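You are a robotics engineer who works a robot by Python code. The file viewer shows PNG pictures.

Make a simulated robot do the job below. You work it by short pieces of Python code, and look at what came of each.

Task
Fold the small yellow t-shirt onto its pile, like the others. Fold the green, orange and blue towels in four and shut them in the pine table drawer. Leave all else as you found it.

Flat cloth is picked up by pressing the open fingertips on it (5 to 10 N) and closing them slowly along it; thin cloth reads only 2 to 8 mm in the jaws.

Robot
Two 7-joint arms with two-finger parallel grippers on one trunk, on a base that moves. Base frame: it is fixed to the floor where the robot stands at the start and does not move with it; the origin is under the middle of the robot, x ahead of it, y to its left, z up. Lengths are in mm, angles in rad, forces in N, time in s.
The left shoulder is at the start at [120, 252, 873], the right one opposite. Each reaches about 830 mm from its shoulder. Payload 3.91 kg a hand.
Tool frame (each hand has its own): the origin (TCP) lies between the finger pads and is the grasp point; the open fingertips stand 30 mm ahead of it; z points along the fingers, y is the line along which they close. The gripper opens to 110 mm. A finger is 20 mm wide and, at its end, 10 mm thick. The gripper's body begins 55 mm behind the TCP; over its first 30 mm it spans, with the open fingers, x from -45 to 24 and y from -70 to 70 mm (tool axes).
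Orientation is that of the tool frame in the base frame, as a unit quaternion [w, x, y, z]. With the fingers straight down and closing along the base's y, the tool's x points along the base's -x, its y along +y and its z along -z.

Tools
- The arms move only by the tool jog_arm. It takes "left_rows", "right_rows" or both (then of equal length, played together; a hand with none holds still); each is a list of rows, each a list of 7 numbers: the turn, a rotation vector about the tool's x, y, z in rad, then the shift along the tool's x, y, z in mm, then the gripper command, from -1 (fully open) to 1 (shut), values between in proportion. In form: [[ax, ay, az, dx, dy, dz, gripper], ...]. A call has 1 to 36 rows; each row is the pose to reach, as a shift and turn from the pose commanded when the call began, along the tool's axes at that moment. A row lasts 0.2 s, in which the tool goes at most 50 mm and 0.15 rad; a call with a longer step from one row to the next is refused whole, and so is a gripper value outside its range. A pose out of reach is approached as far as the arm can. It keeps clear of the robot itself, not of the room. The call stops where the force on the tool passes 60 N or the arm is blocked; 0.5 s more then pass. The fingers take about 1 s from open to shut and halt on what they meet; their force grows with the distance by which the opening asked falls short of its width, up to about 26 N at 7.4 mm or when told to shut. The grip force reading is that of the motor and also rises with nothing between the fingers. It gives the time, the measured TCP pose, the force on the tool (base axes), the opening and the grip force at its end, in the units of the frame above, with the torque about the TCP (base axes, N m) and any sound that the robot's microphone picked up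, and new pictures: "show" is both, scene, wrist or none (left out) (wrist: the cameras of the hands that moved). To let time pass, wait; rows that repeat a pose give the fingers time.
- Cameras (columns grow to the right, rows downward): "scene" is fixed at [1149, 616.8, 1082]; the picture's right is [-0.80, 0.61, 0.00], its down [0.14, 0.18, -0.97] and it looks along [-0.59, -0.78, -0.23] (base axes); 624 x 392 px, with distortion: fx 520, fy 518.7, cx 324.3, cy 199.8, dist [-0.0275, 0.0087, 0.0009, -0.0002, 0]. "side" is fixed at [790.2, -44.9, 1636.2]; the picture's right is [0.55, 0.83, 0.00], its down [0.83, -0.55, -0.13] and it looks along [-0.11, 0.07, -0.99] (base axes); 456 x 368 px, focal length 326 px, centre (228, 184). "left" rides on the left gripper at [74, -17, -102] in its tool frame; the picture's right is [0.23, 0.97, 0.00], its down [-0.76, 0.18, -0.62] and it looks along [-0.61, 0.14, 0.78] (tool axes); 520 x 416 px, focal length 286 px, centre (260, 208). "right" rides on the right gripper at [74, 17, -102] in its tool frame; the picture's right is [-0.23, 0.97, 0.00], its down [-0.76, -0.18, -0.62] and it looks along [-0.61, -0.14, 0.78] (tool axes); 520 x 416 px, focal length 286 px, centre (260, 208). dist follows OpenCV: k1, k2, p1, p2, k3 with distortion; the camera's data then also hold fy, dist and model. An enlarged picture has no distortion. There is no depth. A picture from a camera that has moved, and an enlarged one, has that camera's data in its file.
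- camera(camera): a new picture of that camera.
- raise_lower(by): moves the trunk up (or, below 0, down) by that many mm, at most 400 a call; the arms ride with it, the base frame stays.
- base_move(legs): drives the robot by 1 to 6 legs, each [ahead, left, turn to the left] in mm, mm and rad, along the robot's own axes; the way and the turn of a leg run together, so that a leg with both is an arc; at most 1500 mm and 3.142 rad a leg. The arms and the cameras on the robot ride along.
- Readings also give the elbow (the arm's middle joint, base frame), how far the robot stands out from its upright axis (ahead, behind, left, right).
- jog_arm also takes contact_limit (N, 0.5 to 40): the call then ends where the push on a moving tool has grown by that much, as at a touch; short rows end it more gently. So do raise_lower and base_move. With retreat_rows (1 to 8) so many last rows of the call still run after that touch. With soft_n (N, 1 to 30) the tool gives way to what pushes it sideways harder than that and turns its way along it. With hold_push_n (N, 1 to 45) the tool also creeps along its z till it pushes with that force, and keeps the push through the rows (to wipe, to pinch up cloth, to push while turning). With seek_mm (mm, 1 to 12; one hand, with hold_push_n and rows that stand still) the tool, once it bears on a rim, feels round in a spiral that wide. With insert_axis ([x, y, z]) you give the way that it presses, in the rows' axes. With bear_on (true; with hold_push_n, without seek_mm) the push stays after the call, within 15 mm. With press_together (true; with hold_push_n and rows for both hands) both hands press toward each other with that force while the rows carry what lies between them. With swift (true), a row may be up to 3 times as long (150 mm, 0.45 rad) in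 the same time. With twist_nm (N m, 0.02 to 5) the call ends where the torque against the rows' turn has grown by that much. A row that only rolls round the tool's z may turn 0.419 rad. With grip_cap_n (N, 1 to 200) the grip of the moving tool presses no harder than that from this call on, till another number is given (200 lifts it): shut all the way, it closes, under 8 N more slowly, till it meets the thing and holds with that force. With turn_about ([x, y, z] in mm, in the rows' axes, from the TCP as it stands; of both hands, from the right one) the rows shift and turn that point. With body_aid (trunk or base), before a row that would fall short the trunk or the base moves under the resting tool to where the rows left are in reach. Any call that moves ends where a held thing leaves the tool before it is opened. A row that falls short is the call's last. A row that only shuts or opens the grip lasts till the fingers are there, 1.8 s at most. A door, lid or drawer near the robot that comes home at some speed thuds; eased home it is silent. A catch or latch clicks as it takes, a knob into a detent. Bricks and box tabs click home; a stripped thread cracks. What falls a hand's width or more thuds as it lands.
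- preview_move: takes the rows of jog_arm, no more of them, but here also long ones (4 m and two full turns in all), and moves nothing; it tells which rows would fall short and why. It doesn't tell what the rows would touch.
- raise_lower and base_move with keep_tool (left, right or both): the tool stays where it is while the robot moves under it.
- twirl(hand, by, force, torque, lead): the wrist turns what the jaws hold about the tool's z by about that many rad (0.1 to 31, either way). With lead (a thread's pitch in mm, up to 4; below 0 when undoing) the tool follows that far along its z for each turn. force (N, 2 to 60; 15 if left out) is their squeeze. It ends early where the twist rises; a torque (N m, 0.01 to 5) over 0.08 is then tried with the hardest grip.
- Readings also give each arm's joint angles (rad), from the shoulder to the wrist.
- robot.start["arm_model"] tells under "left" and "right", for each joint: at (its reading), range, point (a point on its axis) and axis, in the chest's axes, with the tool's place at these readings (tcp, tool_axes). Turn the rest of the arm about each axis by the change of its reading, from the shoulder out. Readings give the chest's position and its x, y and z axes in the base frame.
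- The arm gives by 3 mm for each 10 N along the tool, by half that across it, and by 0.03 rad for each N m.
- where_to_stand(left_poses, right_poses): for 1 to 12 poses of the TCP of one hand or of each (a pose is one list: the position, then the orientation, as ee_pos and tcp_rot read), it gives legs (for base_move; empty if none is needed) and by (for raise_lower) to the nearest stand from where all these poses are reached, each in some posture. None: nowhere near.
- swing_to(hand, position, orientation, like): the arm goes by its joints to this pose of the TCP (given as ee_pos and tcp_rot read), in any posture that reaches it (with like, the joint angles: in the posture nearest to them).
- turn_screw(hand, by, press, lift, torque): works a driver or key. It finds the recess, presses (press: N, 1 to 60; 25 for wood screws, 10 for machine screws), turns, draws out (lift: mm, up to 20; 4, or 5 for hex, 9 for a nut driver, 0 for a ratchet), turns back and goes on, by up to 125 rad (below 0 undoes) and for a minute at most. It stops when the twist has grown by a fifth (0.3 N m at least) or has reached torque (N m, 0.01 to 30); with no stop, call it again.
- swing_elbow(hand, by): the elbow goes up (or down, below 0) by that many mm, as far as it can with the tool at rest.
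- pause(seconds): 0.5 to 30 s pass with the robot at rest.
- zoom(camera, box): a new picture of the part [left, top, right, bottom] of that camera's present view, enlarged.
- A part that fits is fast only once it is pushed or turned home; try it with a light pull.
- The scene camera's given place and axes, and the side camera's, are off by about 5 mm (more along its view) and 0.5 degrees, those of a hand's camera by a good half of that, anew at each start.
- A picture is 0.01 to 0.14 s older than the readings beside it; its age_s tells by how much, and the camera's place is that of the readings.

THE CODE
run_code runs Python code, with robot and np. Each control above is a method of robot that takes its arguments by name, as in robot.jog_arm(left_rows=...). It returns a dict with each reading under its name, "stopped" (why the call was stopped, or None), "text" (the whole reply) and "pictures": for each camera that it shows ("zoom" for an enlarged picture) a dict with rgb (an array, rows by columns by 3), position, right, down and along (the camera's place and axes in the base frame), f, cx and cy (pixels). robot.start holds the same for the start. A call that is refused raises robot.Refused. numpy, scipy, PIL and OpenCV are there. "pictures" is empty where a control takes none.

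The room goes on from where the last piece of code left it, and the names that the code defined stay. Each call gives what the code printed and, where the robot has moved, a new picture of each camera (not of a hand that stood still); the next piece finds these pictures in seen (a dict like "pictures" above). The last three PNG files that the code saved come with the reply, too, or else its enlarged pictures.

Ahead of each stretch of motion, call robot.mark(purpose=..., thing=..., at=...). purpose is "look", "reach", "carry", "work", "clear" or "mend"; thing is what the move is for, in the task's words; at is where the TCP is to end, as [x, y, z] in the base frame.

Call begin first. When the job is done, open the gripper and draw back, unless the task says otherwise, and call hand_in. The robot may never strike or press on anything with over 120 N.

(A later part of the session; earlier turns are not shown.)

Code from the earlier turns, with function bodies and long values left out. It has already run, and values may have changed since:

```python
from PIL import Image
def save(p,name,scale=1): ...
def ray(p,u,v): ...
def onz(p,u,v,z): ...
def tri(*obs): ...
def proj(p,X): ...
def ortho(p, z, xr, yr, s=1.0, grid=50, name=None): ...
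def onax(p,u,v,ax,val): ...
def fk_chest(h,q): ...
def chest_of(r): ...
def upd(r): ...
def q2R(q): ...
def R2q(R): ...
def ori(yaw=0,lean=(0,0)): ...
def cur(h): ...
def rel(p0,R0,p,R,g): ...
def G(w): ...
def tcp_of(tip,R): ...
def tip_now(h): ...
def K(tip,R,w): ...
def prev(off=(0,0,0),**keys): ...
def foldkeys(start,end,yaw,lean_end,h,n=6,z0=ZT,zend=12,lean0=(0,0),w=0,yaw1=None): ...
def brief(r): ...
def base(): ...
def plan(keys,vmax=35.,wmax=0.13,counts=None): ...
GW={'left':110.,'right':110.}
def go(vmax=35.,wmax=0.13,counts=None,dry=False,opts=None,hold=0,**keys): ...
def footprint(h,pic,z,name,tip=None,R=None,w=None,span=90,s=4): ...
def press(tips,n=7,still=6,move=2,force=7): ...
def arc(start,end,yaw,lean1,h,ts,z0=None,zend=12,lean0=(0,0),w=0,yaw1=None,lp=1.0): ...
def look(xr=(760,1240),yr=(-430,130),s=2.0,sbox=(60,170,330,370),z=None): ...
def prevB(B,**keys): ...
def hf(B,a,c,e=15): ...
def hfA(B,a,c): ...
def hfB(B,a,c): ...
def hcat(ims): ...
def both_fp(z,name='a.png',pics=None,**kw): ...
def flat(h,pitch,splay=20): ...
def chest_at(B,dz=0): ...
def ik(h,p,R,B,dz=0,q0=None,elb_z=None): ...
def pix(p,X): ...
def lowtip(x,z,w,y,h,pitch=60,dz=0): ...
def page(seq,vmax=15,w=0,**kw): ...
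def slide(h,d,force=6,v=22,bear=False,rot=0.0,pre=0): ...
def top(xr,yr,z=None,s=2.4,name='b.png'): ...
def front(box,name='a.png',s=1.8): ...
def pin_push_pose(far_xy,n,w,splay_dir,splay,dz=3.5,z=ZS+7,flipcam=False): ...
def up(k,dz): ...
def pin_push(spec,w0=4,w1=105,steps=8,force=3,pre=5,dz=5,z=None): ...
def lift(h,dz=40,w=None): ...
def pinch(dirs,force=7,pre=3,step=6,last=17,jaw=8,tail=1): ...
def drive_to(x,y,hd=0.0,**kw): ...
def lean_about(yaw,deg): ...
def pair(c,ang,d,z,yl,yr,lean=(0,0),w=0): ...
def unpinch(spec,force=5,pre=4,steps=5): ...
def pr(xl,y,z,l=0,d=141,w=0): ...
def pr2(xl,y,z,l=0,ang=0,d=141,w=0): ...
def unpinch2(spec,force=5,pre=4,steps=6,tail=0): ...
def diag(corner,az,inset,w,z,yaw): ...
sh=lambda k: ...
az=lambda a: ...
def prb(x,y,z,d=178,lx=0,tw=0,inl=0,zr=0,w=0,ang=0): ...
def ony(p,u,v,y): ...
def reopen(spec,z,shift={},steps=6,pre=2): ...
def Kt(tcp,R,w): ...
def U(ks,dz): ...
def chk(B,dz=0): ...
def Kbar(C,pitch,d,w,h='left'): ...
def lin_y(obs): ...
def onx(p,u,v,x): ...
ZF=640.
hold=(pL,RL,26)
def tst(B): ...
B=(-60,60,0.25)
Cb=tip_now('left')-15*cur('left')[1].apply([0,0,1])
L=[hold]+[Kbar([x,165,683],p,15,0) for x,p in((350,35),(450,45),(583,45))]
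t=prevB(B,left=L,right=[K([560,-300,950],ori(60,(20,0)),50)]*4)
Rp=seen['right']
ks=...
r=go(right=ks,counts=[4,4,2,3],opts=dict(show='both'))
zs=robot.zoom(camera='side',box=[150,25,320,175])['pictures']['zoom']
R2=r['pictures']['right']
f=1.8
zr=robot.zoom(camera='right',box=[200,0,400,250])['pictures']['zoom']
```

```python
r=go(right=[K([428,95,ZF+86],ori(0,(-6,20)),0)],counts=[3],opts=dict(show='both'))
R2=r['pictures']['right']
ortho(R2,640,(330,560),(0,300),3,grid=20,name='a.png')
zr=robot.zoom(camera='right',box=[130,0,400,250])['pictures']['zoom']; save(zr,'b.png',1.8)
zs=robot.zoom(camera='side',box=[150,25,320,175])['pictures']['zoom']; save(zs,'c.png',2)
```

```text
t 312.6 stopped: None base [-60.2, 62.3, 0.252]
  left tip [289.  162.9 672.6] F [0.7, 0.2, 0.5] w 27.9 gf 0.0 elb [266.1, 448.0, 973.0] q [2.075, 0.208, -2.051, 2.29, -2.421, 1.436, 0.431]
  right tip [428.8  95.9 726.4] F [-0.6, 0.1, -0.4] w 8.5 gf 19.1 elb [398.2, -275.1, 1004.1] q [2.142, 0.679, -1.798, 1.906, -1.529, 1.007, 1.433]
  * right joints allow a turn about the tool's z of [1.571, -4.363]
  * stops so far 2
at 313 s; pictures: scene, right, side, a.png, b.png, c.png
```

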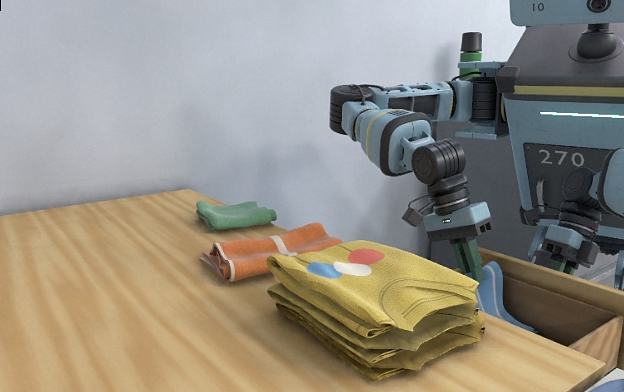

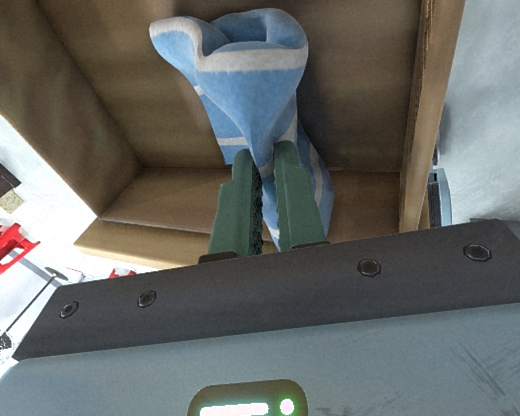

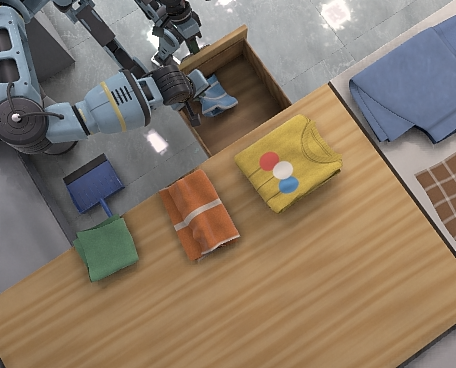

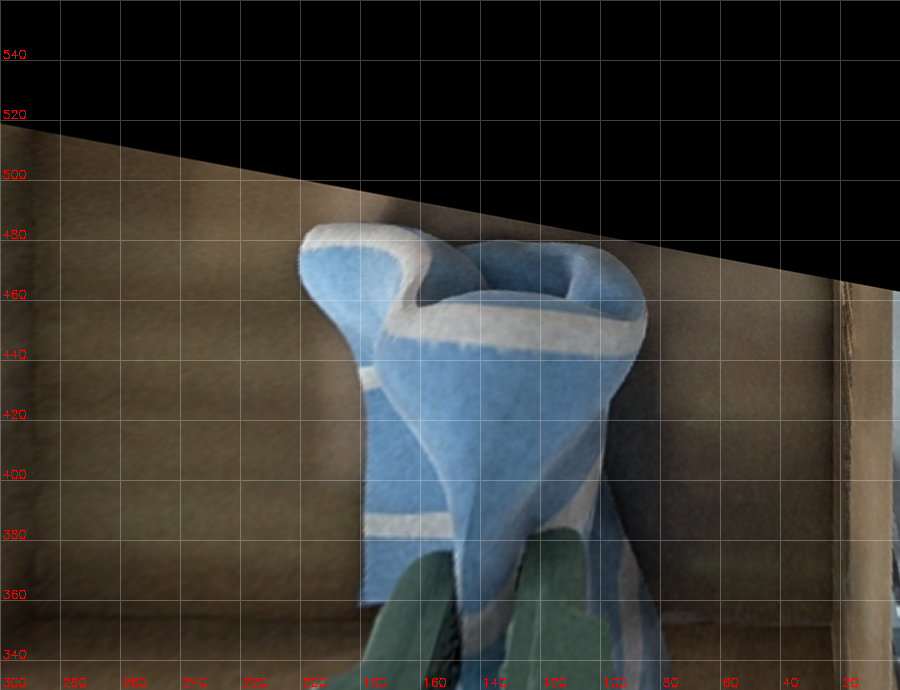

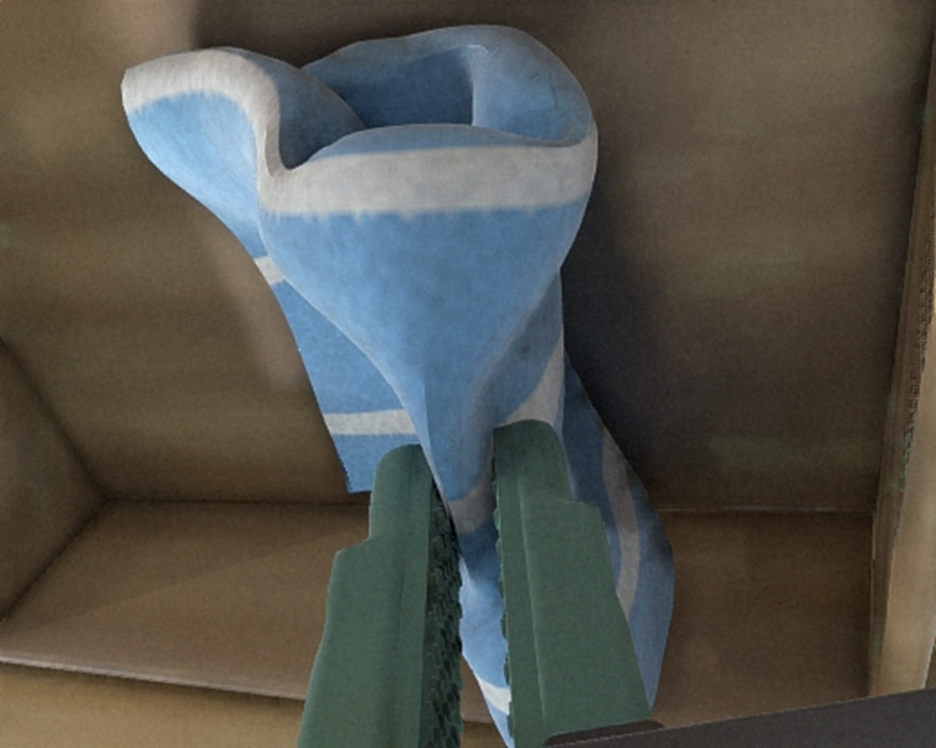

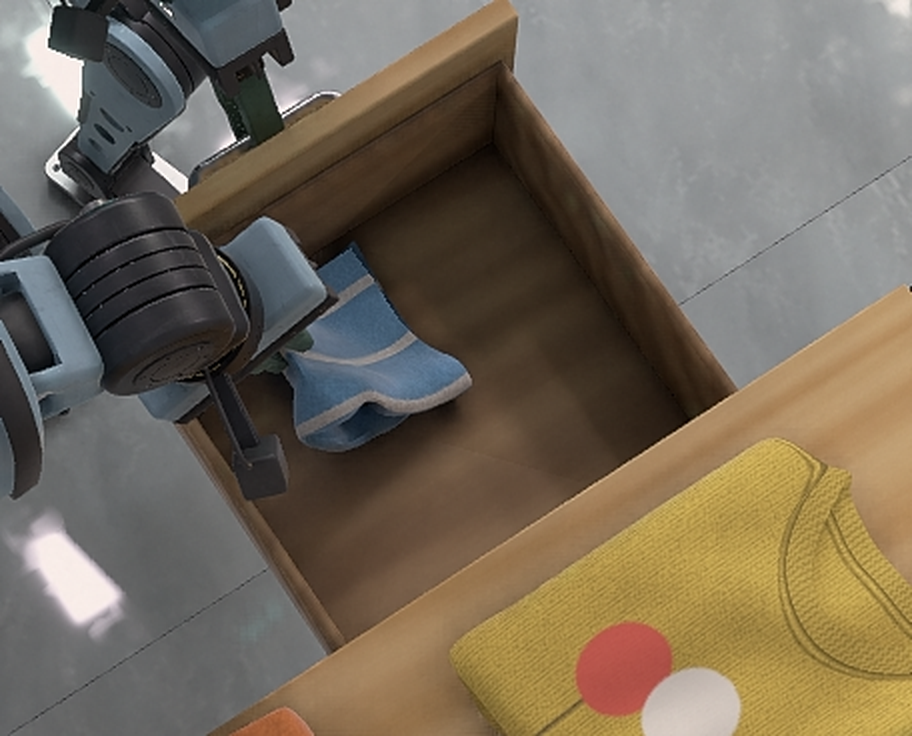

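```python
r=go(right=[K([426,70,ZF+58],ori(0,(-3,14)),0),K([425,62,ZF+30],ori(0,(0,8)),0)],counts=[2,3],opts=dict(show='both'))
R2=r['pictures']['right']
ortho(R2,652,(330,560),(0,300),3,grid=20,name='a.png')
zs=robot.zoom(camera='side',box=[150,25,320,175])['pictures']['zoom']; save(zs,'c.png',2)
```

```text
t 313.9 stopped: None base [-60.2, 62.3, 0.252]
  left tip [288.9 162.7 672.5] F [0.8, 0.1, 0.4] w 27.9 gf 0.0 elb [265.9, 446.9, 973.2] q [2.075, 0.208, -2.051, 2.29, -2.421, 1.436, 0.431]
  right tip [425.3  61.3 670.9] F [-0.3, -0.2, 0.0] w 8.5 gf 18.5 elb [403.0, -258.1, 994.1] q [2.122, 0.623, -1.916, 1.932, -1.761, 1.098, 1.599]
  * right joints allow a turn about the tool's z of [1.396, -4.538]
  * stops so far 2
at 314 s; pictures: scene, right, side, a.png, c.png
```

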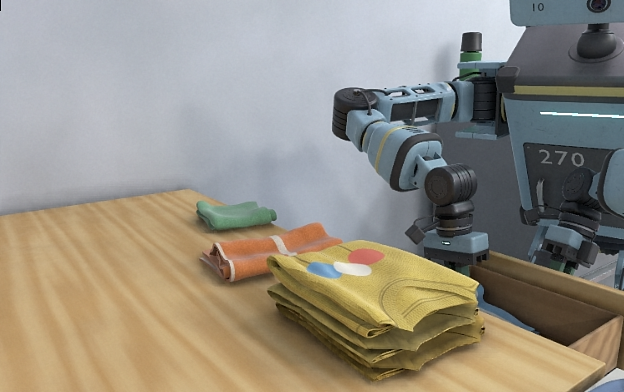

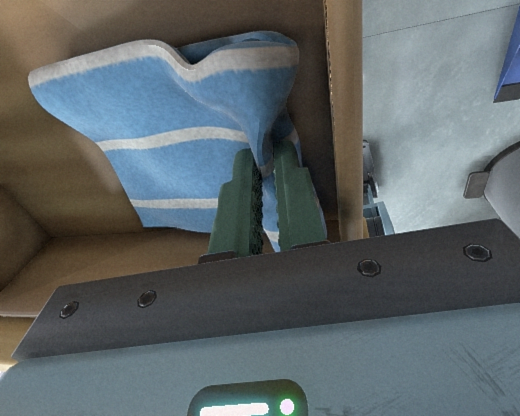

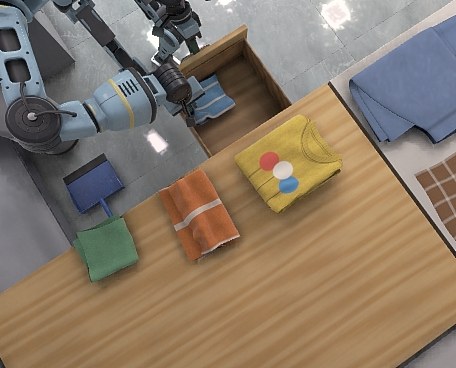

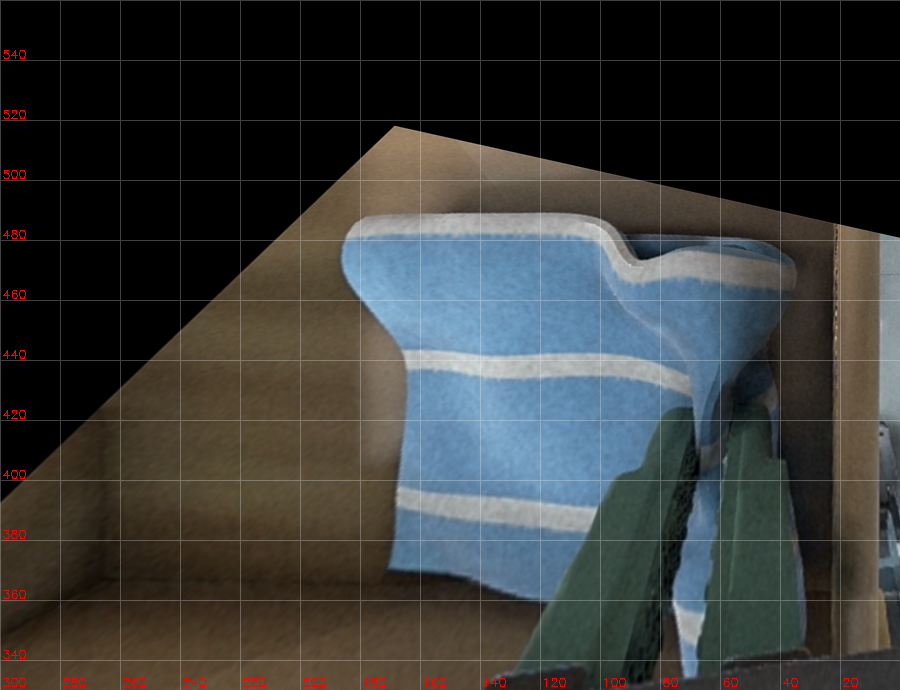

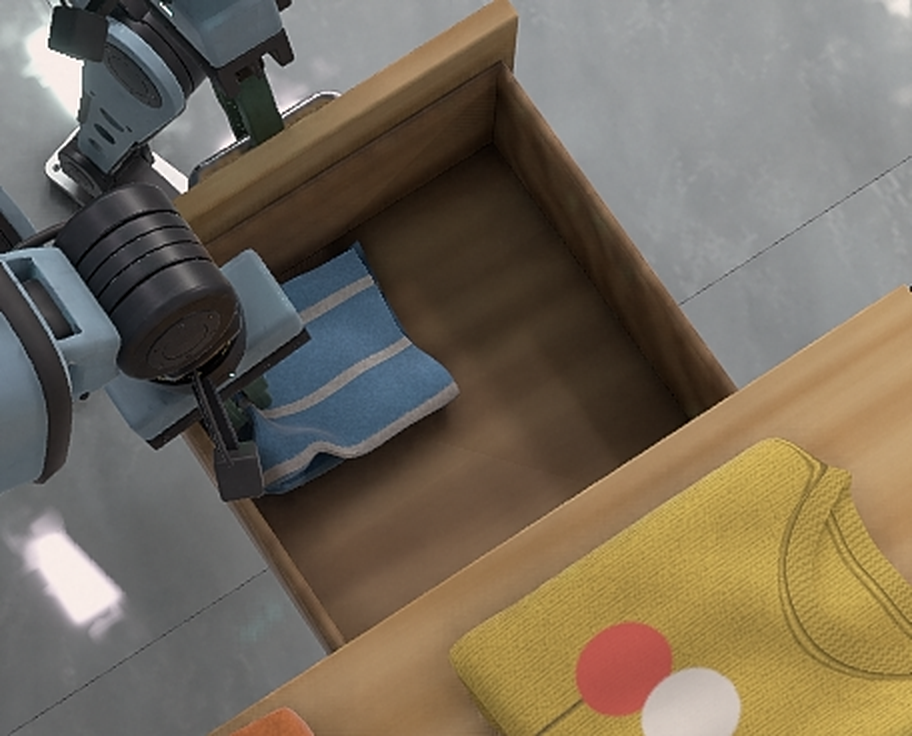

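```python
robot.mark(purpose='clear',thing='blue towel',at=[450,100,ZF+115])
r=go(right=[K([425,72,ZF+30],ori(0,(0,7)),30),K([427,72,ZF+60],ori(0,(0,5)),32),K([462,100,ZF+85],ori(0,(-8,0)),32)],counts=[2,2,2],opts=dict(show='both'))
R2=r['pictures']['right']
ortho(R2,652,(330,560),(0,300),3,grid=20,name='a.png')
zr=robot.zoom(camera='right',box=[120,0,440,256])['pictures']['zoom']; save(zr,'b.png',1.9)
zs=robot.zoom(camera='side',box=[150,25,320,175])['pictures']['zoom']; save(zs,'c.png',2)
```

```text
t 315.7 stopped: None base [-60.2, 62.2, 0.252]
  left tip [288.7 162.4 672.6] F [0.4, 0.2, 0.6] w 27.9 gf 0.1 elb [265.9, 446.9, 973.2] q [2.073, 0.208, -2.053, 2.288, -2.423, 1.435, 0.431]
  right tip [462.   99.6 724. ] F [0.0, 0.1, 0.3] w 32.5 gf 0.0 elb [417.1, -188.1, 1018.0] q [2.19, 0.412, -1.829, 1.576, -1.412, 1.347, 1.374]
  * right joints allow a turn about the tool's z of [1.571, -4.363]
  * stops so far 2
at 316 s; pictures: scene, right, side, a.png, b.png, c.png
```

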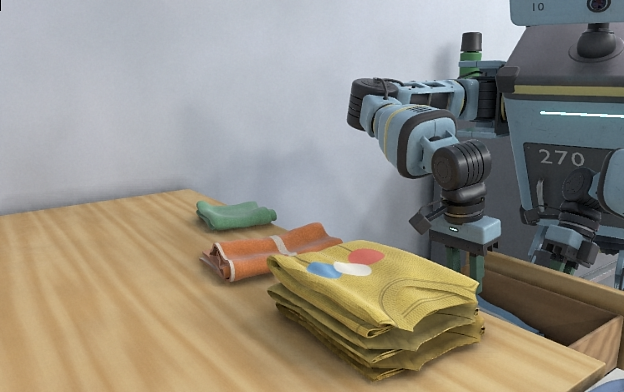

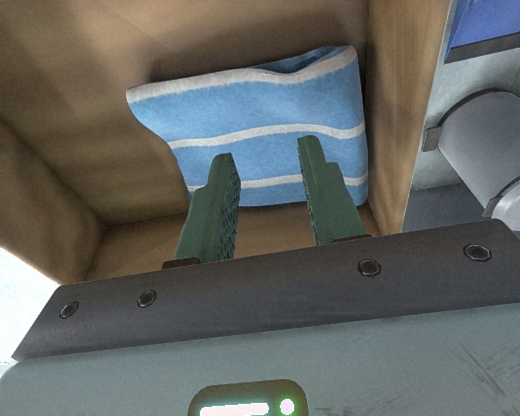

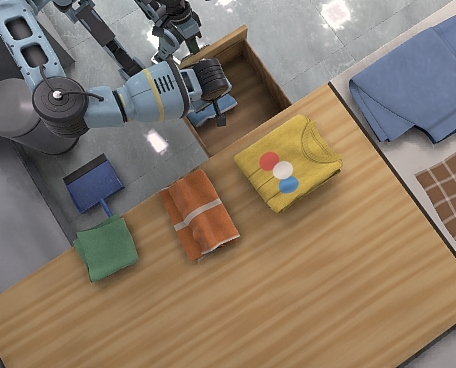

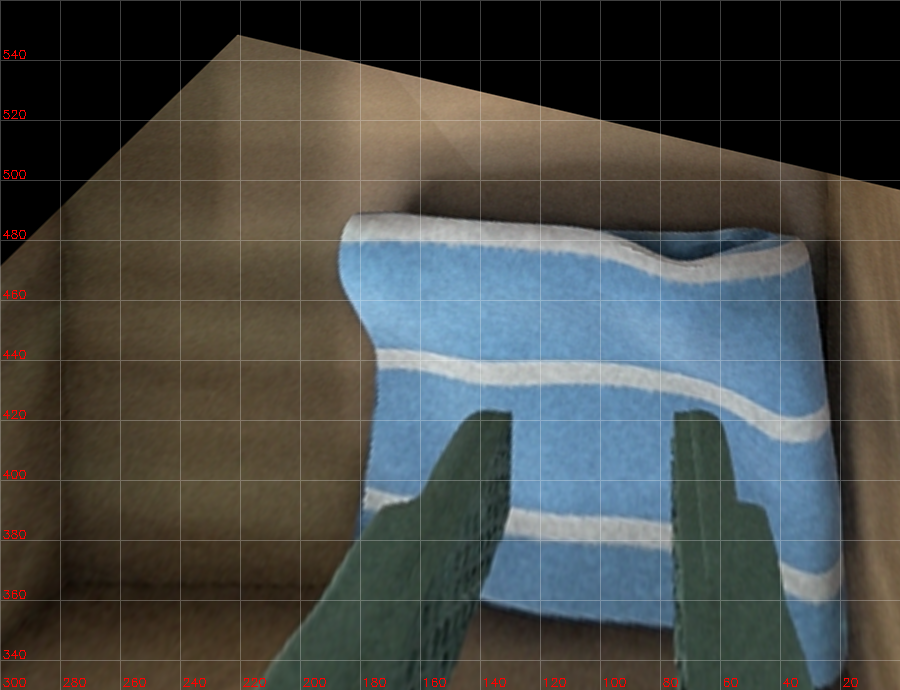

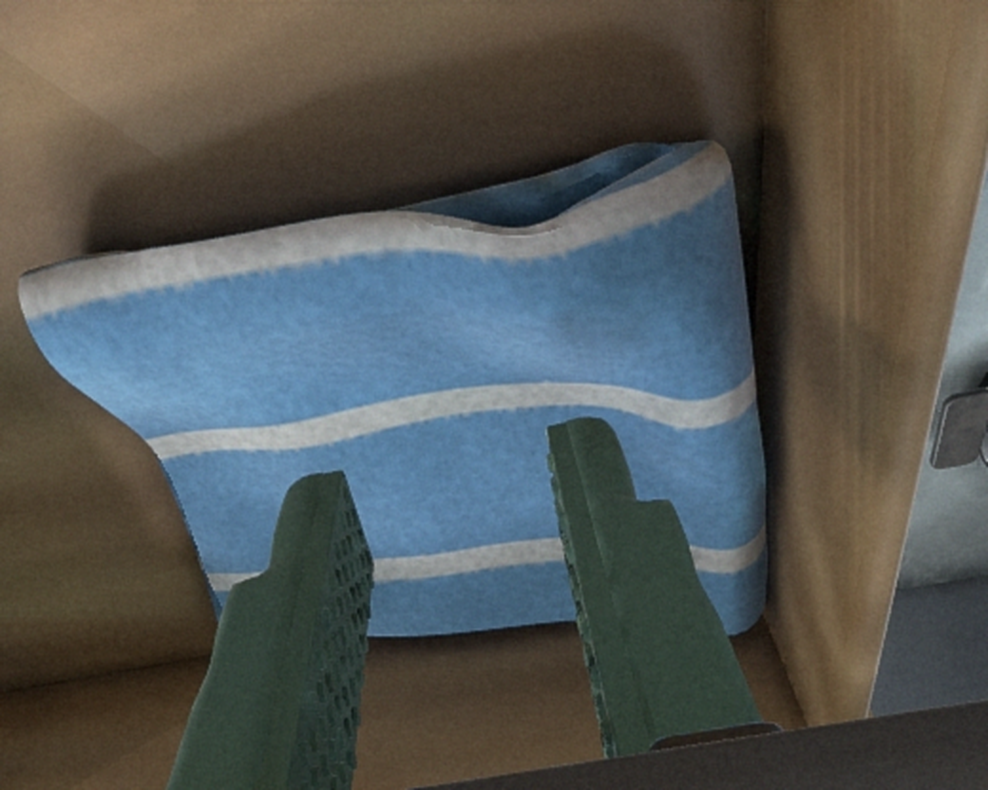

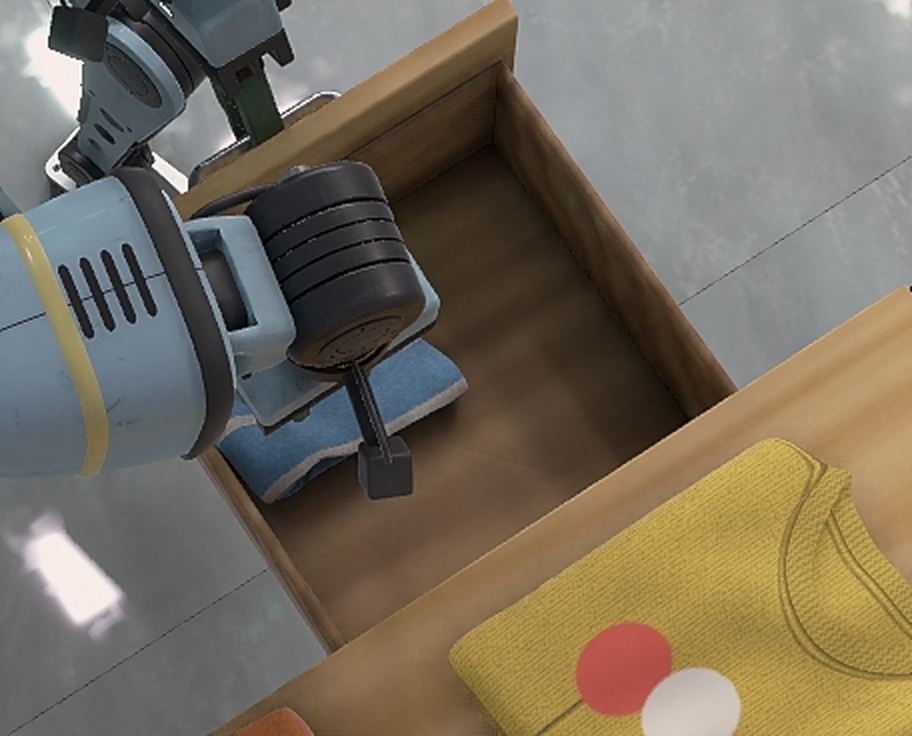

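```python
zc=front((485,290,565,345),'c.png',1.8)
for P_ in ([357,180,650],[357,150,643],[357,120,643]): print(P_,proj(zc,[P_])[0]*1.8)
zs2=robot.zoom(camera='side',box=[185,85,245,135])['pictures']['zoom']; save(zs2,'a.png',2)
```

```text
[357, 180, 650] [674.48350295 558.5284006 ]
[357, 150, 643] [476.2405169  523.32295625]
[357, 120, 643] [292.07247192 445.91944185]
at 316 s; pictures: c.png, a.png
```

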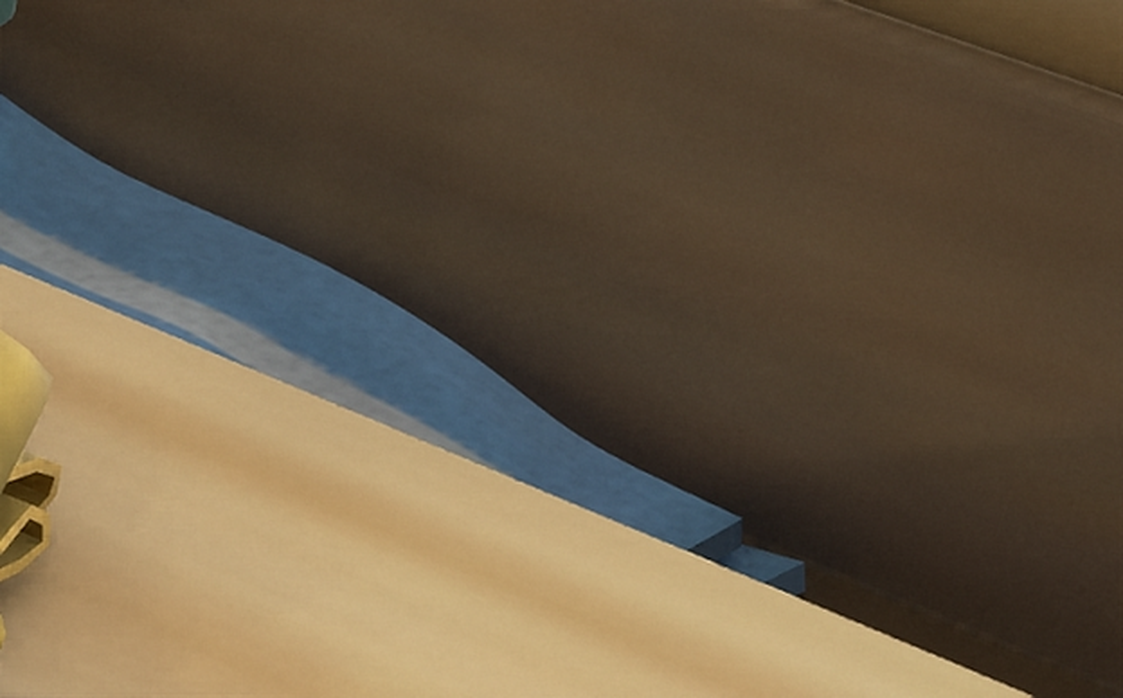

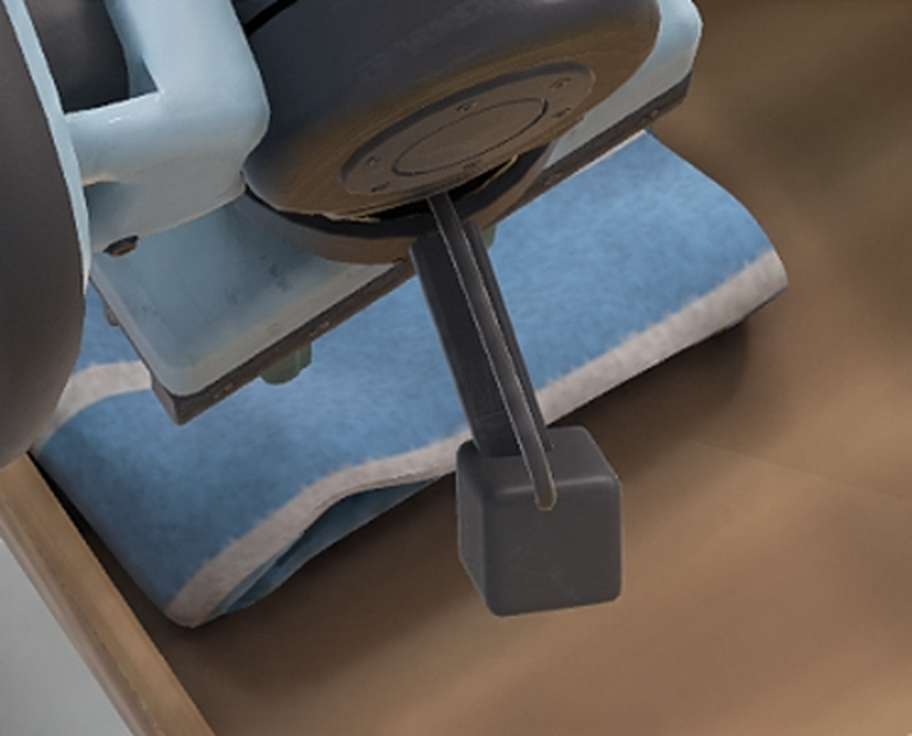

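```python
robot.mark(purpose='mend',thing='blue towel (even out the halves)',at=[425,178,ZF+45])
r=go(right=[K([432,108,ZF+45],ori(0,(-2,0)),26),K([425,110,ZF+21],ori(0),26)],counts=[2,2])
r=slide('right',(3,66),force=4,v=18,pre=3)
R2=robot.camera(camera='right')['pictures']['right']
ortho(R2,652,(330,560),(0,300),3,grid=20,name='a.png')
```

```text
t 316.9 stopped: None base [-60.2, 62.3, 0.252]
  left tip [288.9 162.8 672.5] F [0.7, 0.2, 0.5] w 27.9 gf 0.0 elb [265.9, 446.9, 973.2] q [2.073, 0.208, -2.053, 2.288, -2.423, 1.435, 0.431]
  right tip [425.3 110.8 660.8] F [-0.3, -0.4, 0.1] w 25.5 gf 0.0 elb [416.0, -175.1, 997.1] q [2.135, 0.37, -1.944, 1.733, -1.67, 1.192, 1.639]
  * right joints allow a turn about the tool's z of [1.396, -4.538]
  * stops so far 2
t 318.7 stopped: None base [-60.2, 62.3, 0.252]
  left tip [288.7 162.7 672.5] F [0.9, 0.3, 0.5] w 27.9 gf 0.0 elb [265.9, 446.9, 973.2] q [2.073, 0.208, -2.053, 2.288, -2.423, 1.435, 0.431]
  right tip [427.5 176.9 654.7] F [-0.6, -1.2, 2.6] w 25.3 gf 0.1 elb [410.9, -110.9, 982.0] q [2.087, 0.175, -1.902, 1.515, -1.642, 1.227, 1.618]
  * right joints allow a turn about the tool's z of [1.396, -4.538]
  * stops so far 2
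at 319 s; pictures: scene, right, side, a.png
```

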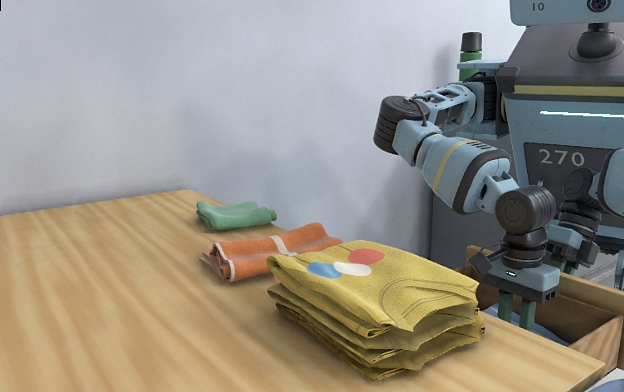

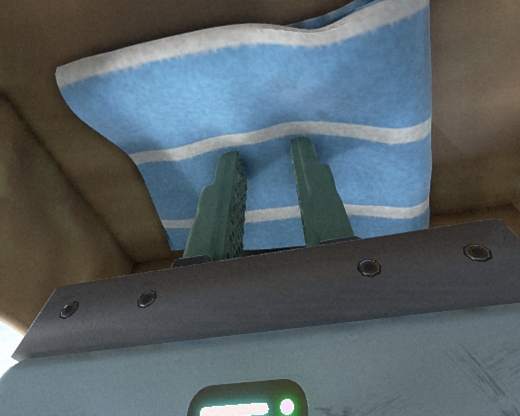

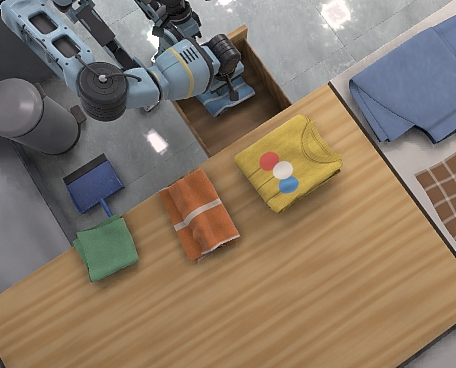

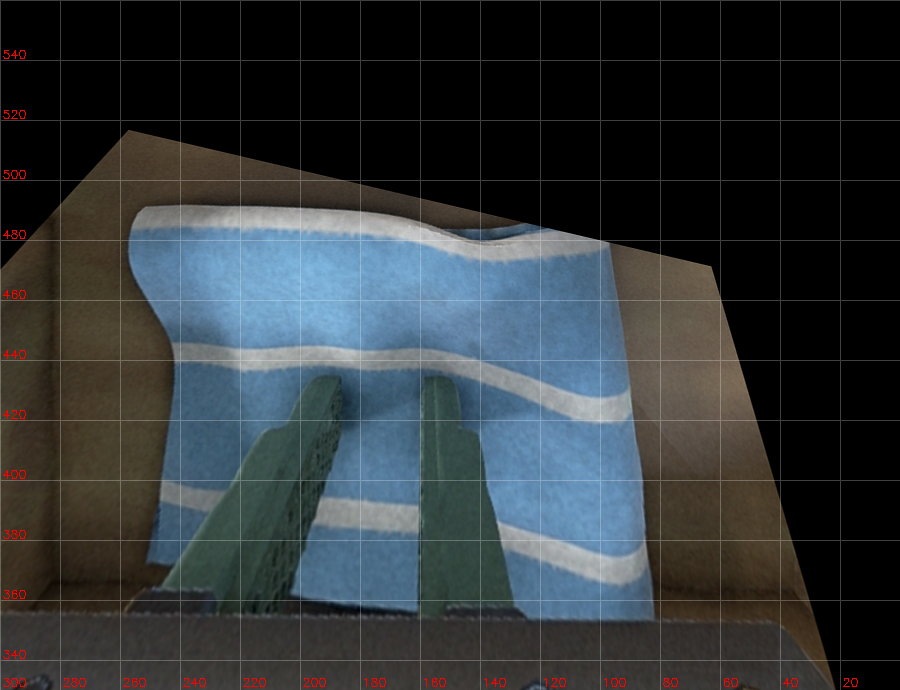

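```python
Rg=ori(-3,(0,10))
ks=[K([426,172,ZF+42],ori(-1,(0,2)),32),K([423,118,ZF+54],ori(-3,(0,8)),52),K([422,112,ZF+30],Rg,52),K([422,113,ZF+13],Rg,52)]
r=go(right=ks,counts=[2,3,1,2],opts=dict(show='wrist'))
Ra=r['pictures']['right']
n=Rg.apply([0,1,0]); n*=np.sign(n[1]); t0=np.array([422,113,ZF+13.])
ks=[K(t0+n*(52-w)/2,Rg,w) for w in (42,32,24)]+[K(t0+n*19,Rg,0)]
r=go(right=ks,counts=[1,1,1,1],hold=2,opts=dict(show='wrist',grip_cap_n=10))
Rb=r['pictures']['right']
Image.fromarray(hcat([Ra['rgb'],Rb['rgb']])).save('b.png')
ortho(Rb,652,(330,560),(0,300),3,grid=20,name='a.png')
front((465,270,575,360),'c.png',1.6)
```

```text
t 320.8 stopped: None base [-60.2, 62.2, 0.252]
  left tip [288.9 162.7 672.6] F [0.7, 0.4, 0.7] w 27.9 gf 0.1 elb [265.9, 446.9, 973.2] q [2.073, 0.208, -2.051, 2.288, -2.423, 1.435, 0.431]
  right tip [421.8 112.5 652.1] F [-0.5, -0.1, 0.0] w 52.4 gf 0.1 elb [410.7, -214.1, 979.0] q [2.072, 0.487, -1.908, 1.822, -1.78, 1.047, 1.7]
  * right joints allow a turn about the tool's z of [1.396, -4.712]
  * stops so far 2
t 322.5 stopped: None base [-60.2, 62.3, 0.252]
  left tip [288.8 162.7 672.5] F [0.6, 0.3, 0.5] w 27.9 gf 0.0 elb [265.9, 446.9, 973.2] q [2.073, 0.208, -2.051, 2.288, -2.423, 1.435, 0.431]
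  right tip [423.3 131.7 656.8] F [-0.7, -0.2, 0.3] w 20.9 gf 0.5 elb [412.9, -197.0, 978.0] q [2.07, 0.435, -1.888, 1.777, -1.759, 1.063, 1.691]
  * left_mean force [0.59, 0.35, 0.55]
  * right_mean force [-0.48, -0.35, 0.38]
  * right joints allow a turn about the tool's z of [1.396, -4.712]
  * stops so far 2
at 323 s; pictures: scene, right, side, b.png, a.png, c.png
```

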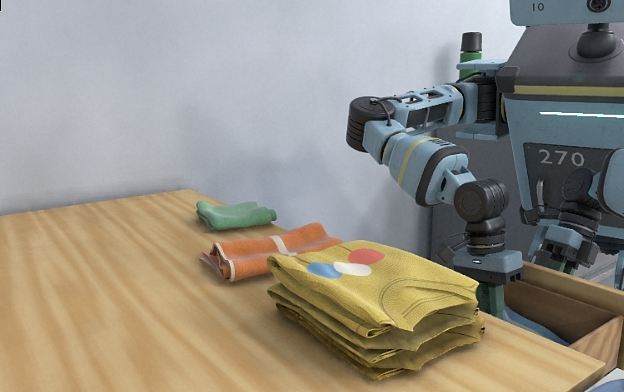

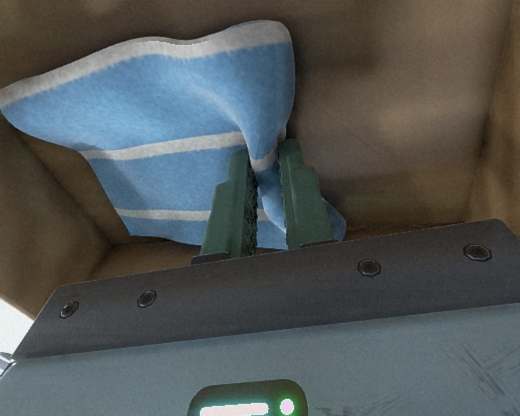

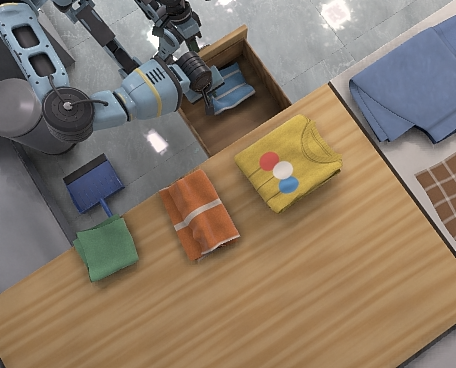

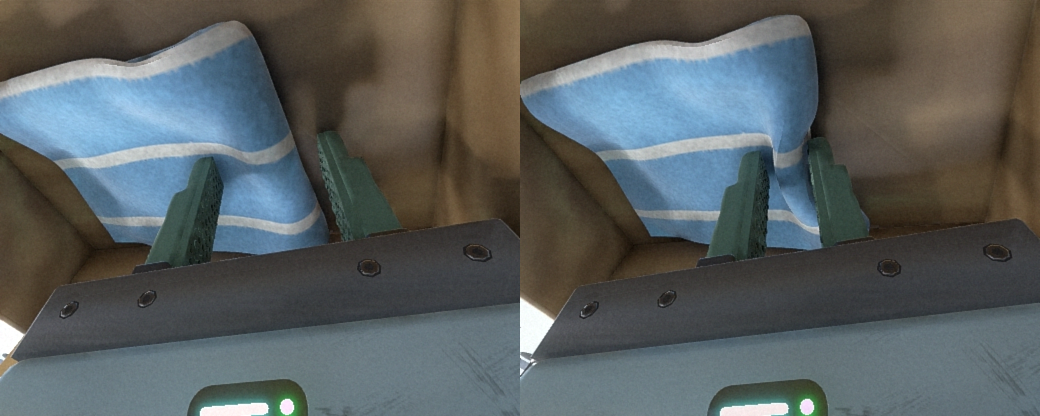

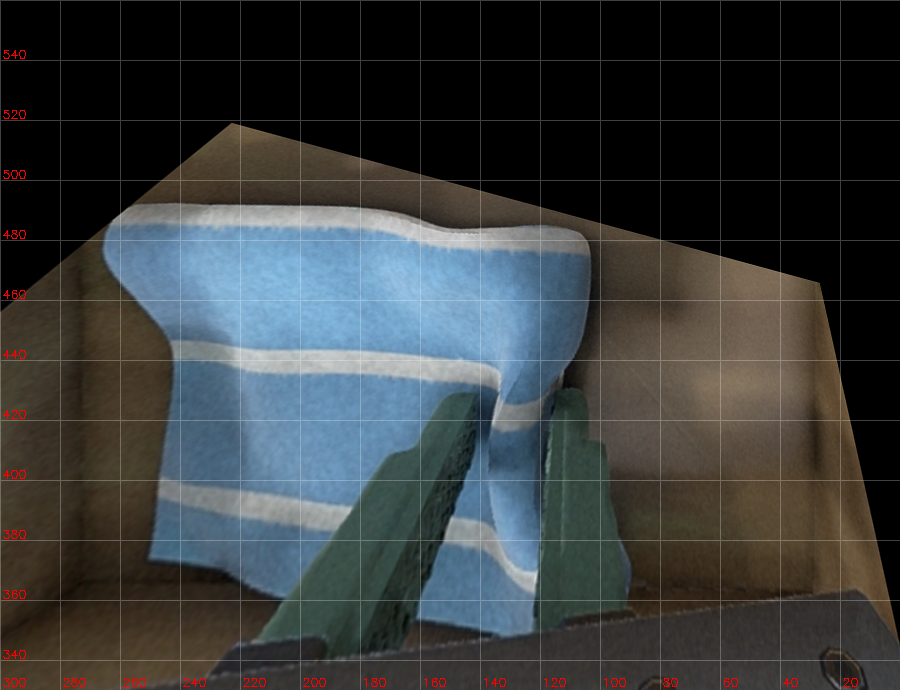

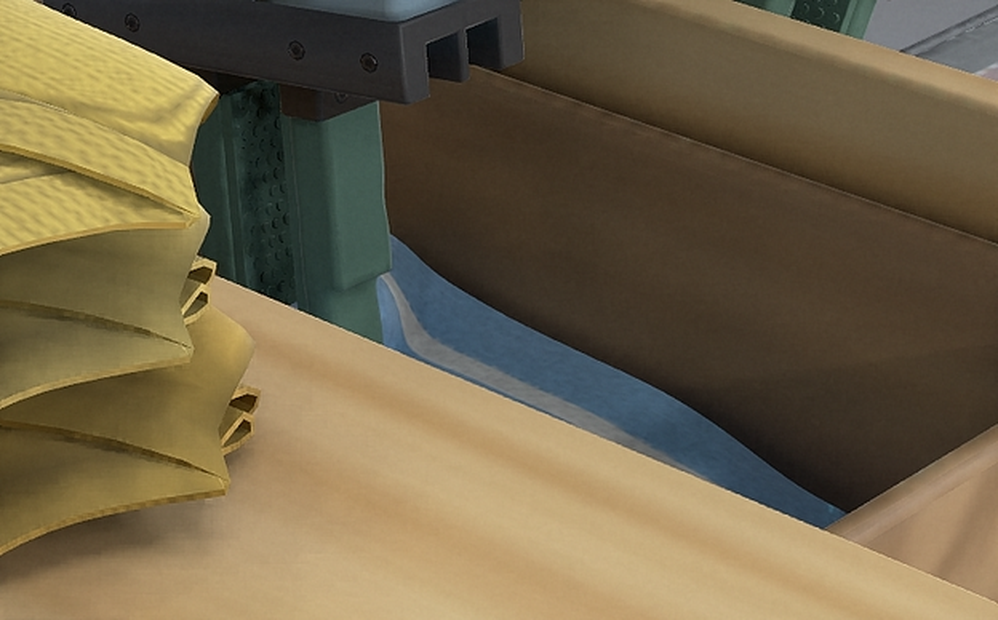

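```python
p0,R0=cur('right')
r=brief(robot.jog_arm(right_rows=[rel(p0,R0,p0,R0,1.0)]*2,grip_cap_n=20)); GW['right']=0
print('w',r['right_grip_width'])
if r['right_finger_force']>5:
    r=go(right=[K([423,118,ZF+52],ori(-2,(0,14)),0),K([423,80,ZF+46],ori(0,(0,14)),0),K([423,64,ZF+26],ori(0,(0,9)),0)],counts=[2,3,2],opts=dict(show='wrist'))
    ortho(r['pictures']['right'],652,(330,560),(0,300),3,grid=20,name='a.png')
    front((465,270,575,360),'c.png',1.6)
```

```text
t 324.0 stopped: None base [-60.2, 62.3, 0.252]
  left tip [288.8 162.7 672.5] F [0.5, 0.3, 0.4] w 27.9 gf 0.0 elb [266.0, 447.9, 972.8] q [2.073, 0.208, -2.051, 2.288, -2.423, 1.435, 0.431]
  right tip [423.3 132.1 657.2] F [-0.2, 0.0, 1.4] w 10.6 gf 16.2 elb [412.9, -197.0, 978.0] q [2.07, 0.435, -1.888, 1.778, -1.763, 1.065, 1.693]
  * left_mean force [0.56, 0.41, 0.57]
  * right_mean force [-0.19, -0.29, 1.53]
  * right joints allow a turn about the tool's z of [1.396, -4.712]
  * stops so far 2
w 10.6
t 325.9 stopped: None base [-60.2, 62.3, 0.252]
  left tip [288.9 162.8 672.5] F [0.5, 0.4, 0.7] w 27.9 gf 0.0 elb [266.1, 447.0, 973.1] q [2.073, 0.208, -2.051, 2.288, -2.423, 1.435, 0.431]
  right tip [422.4  64.2 664.5] F [-0.1, 0.3, -0.1] w 10.2 gf 16.2 elb [402.1, -259.0, 989.0] q [2.103, 0.625, -1.915, 1.929, -1.772, 1.073, 1.597]
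  * right joints allow a turn about the tool's z of [1.396, -4.538]
  * stops so far 2
at 326 s; pictures: scene, right, side, a.png, c.png
```

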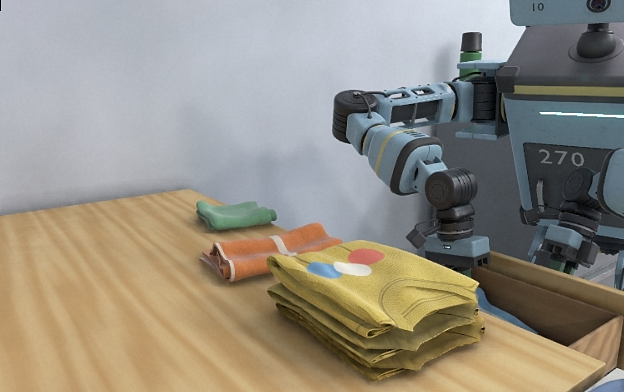

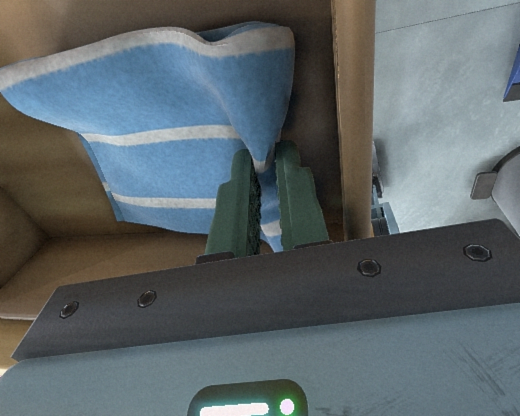

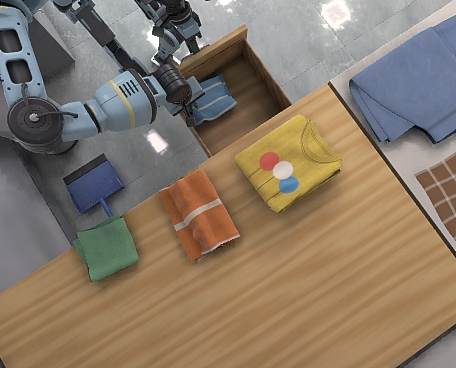

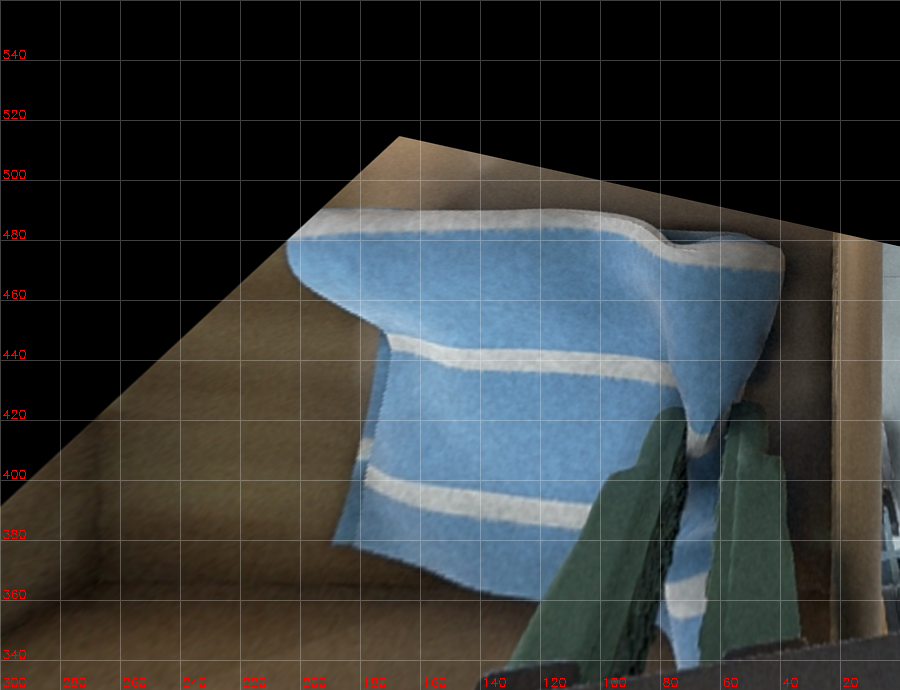

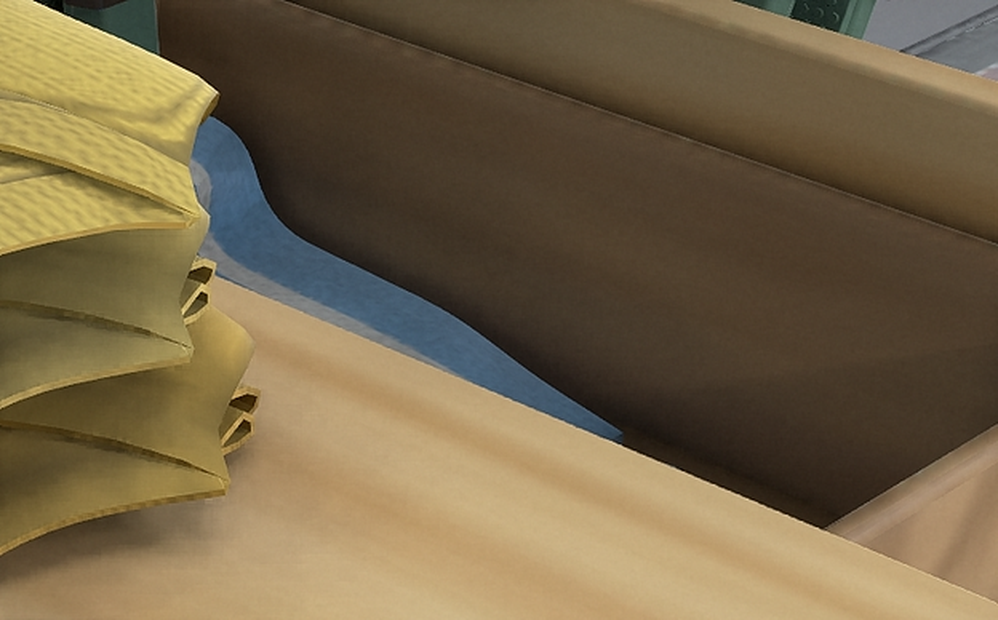

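```python
r=go(right=[K([422.5,63,ZF+25],ori(0,(0,3)),22),K([423,60,ZF+64],ori(0,(0,2)),22),K([426,95,ZF+70],ori(0,(0,-4)),14)],counts=[2,3,2],opts=dict(show='wrist'))
R2=r['pictures']['right']
ortho(R2,652,(330,560),(0,300),3,grid=20,name='a.png')
zr=robot.zoom(camera='right',box=[80,0,440,288])['pictures']['zoom']; save(zr,'b.png',1.9)
front((465,270,575,360),'c.png',1.6)
```

```text
t 327.8 stopped: None base [-60.2, 62.3, 0.252]
  left tip [288.9 162.6 672.5] F [0.5, 0.4, 0.8] w 27.9 gf 0.0 elb [266.1, 447.0, 973.1] q [2.073, 0.208, -2.051, 2.288, -2.421, 1.435, 0.431]
  right tip [426.6  94.9 710.5] F [0.1, -0.7, -0.1] w 14.3 gf 0.1 elb [417.1, -185.0, 1022.1] q [2.21, 0.4, -1.887, 1.792, -1.604, 1.337, 1.648]
  * right joints allow a turn about the tool's z of [1.222, -4.538]
  * stops so far 2
at 328 s; pictures: scene, right, side, a.png, b.png, c.png
```

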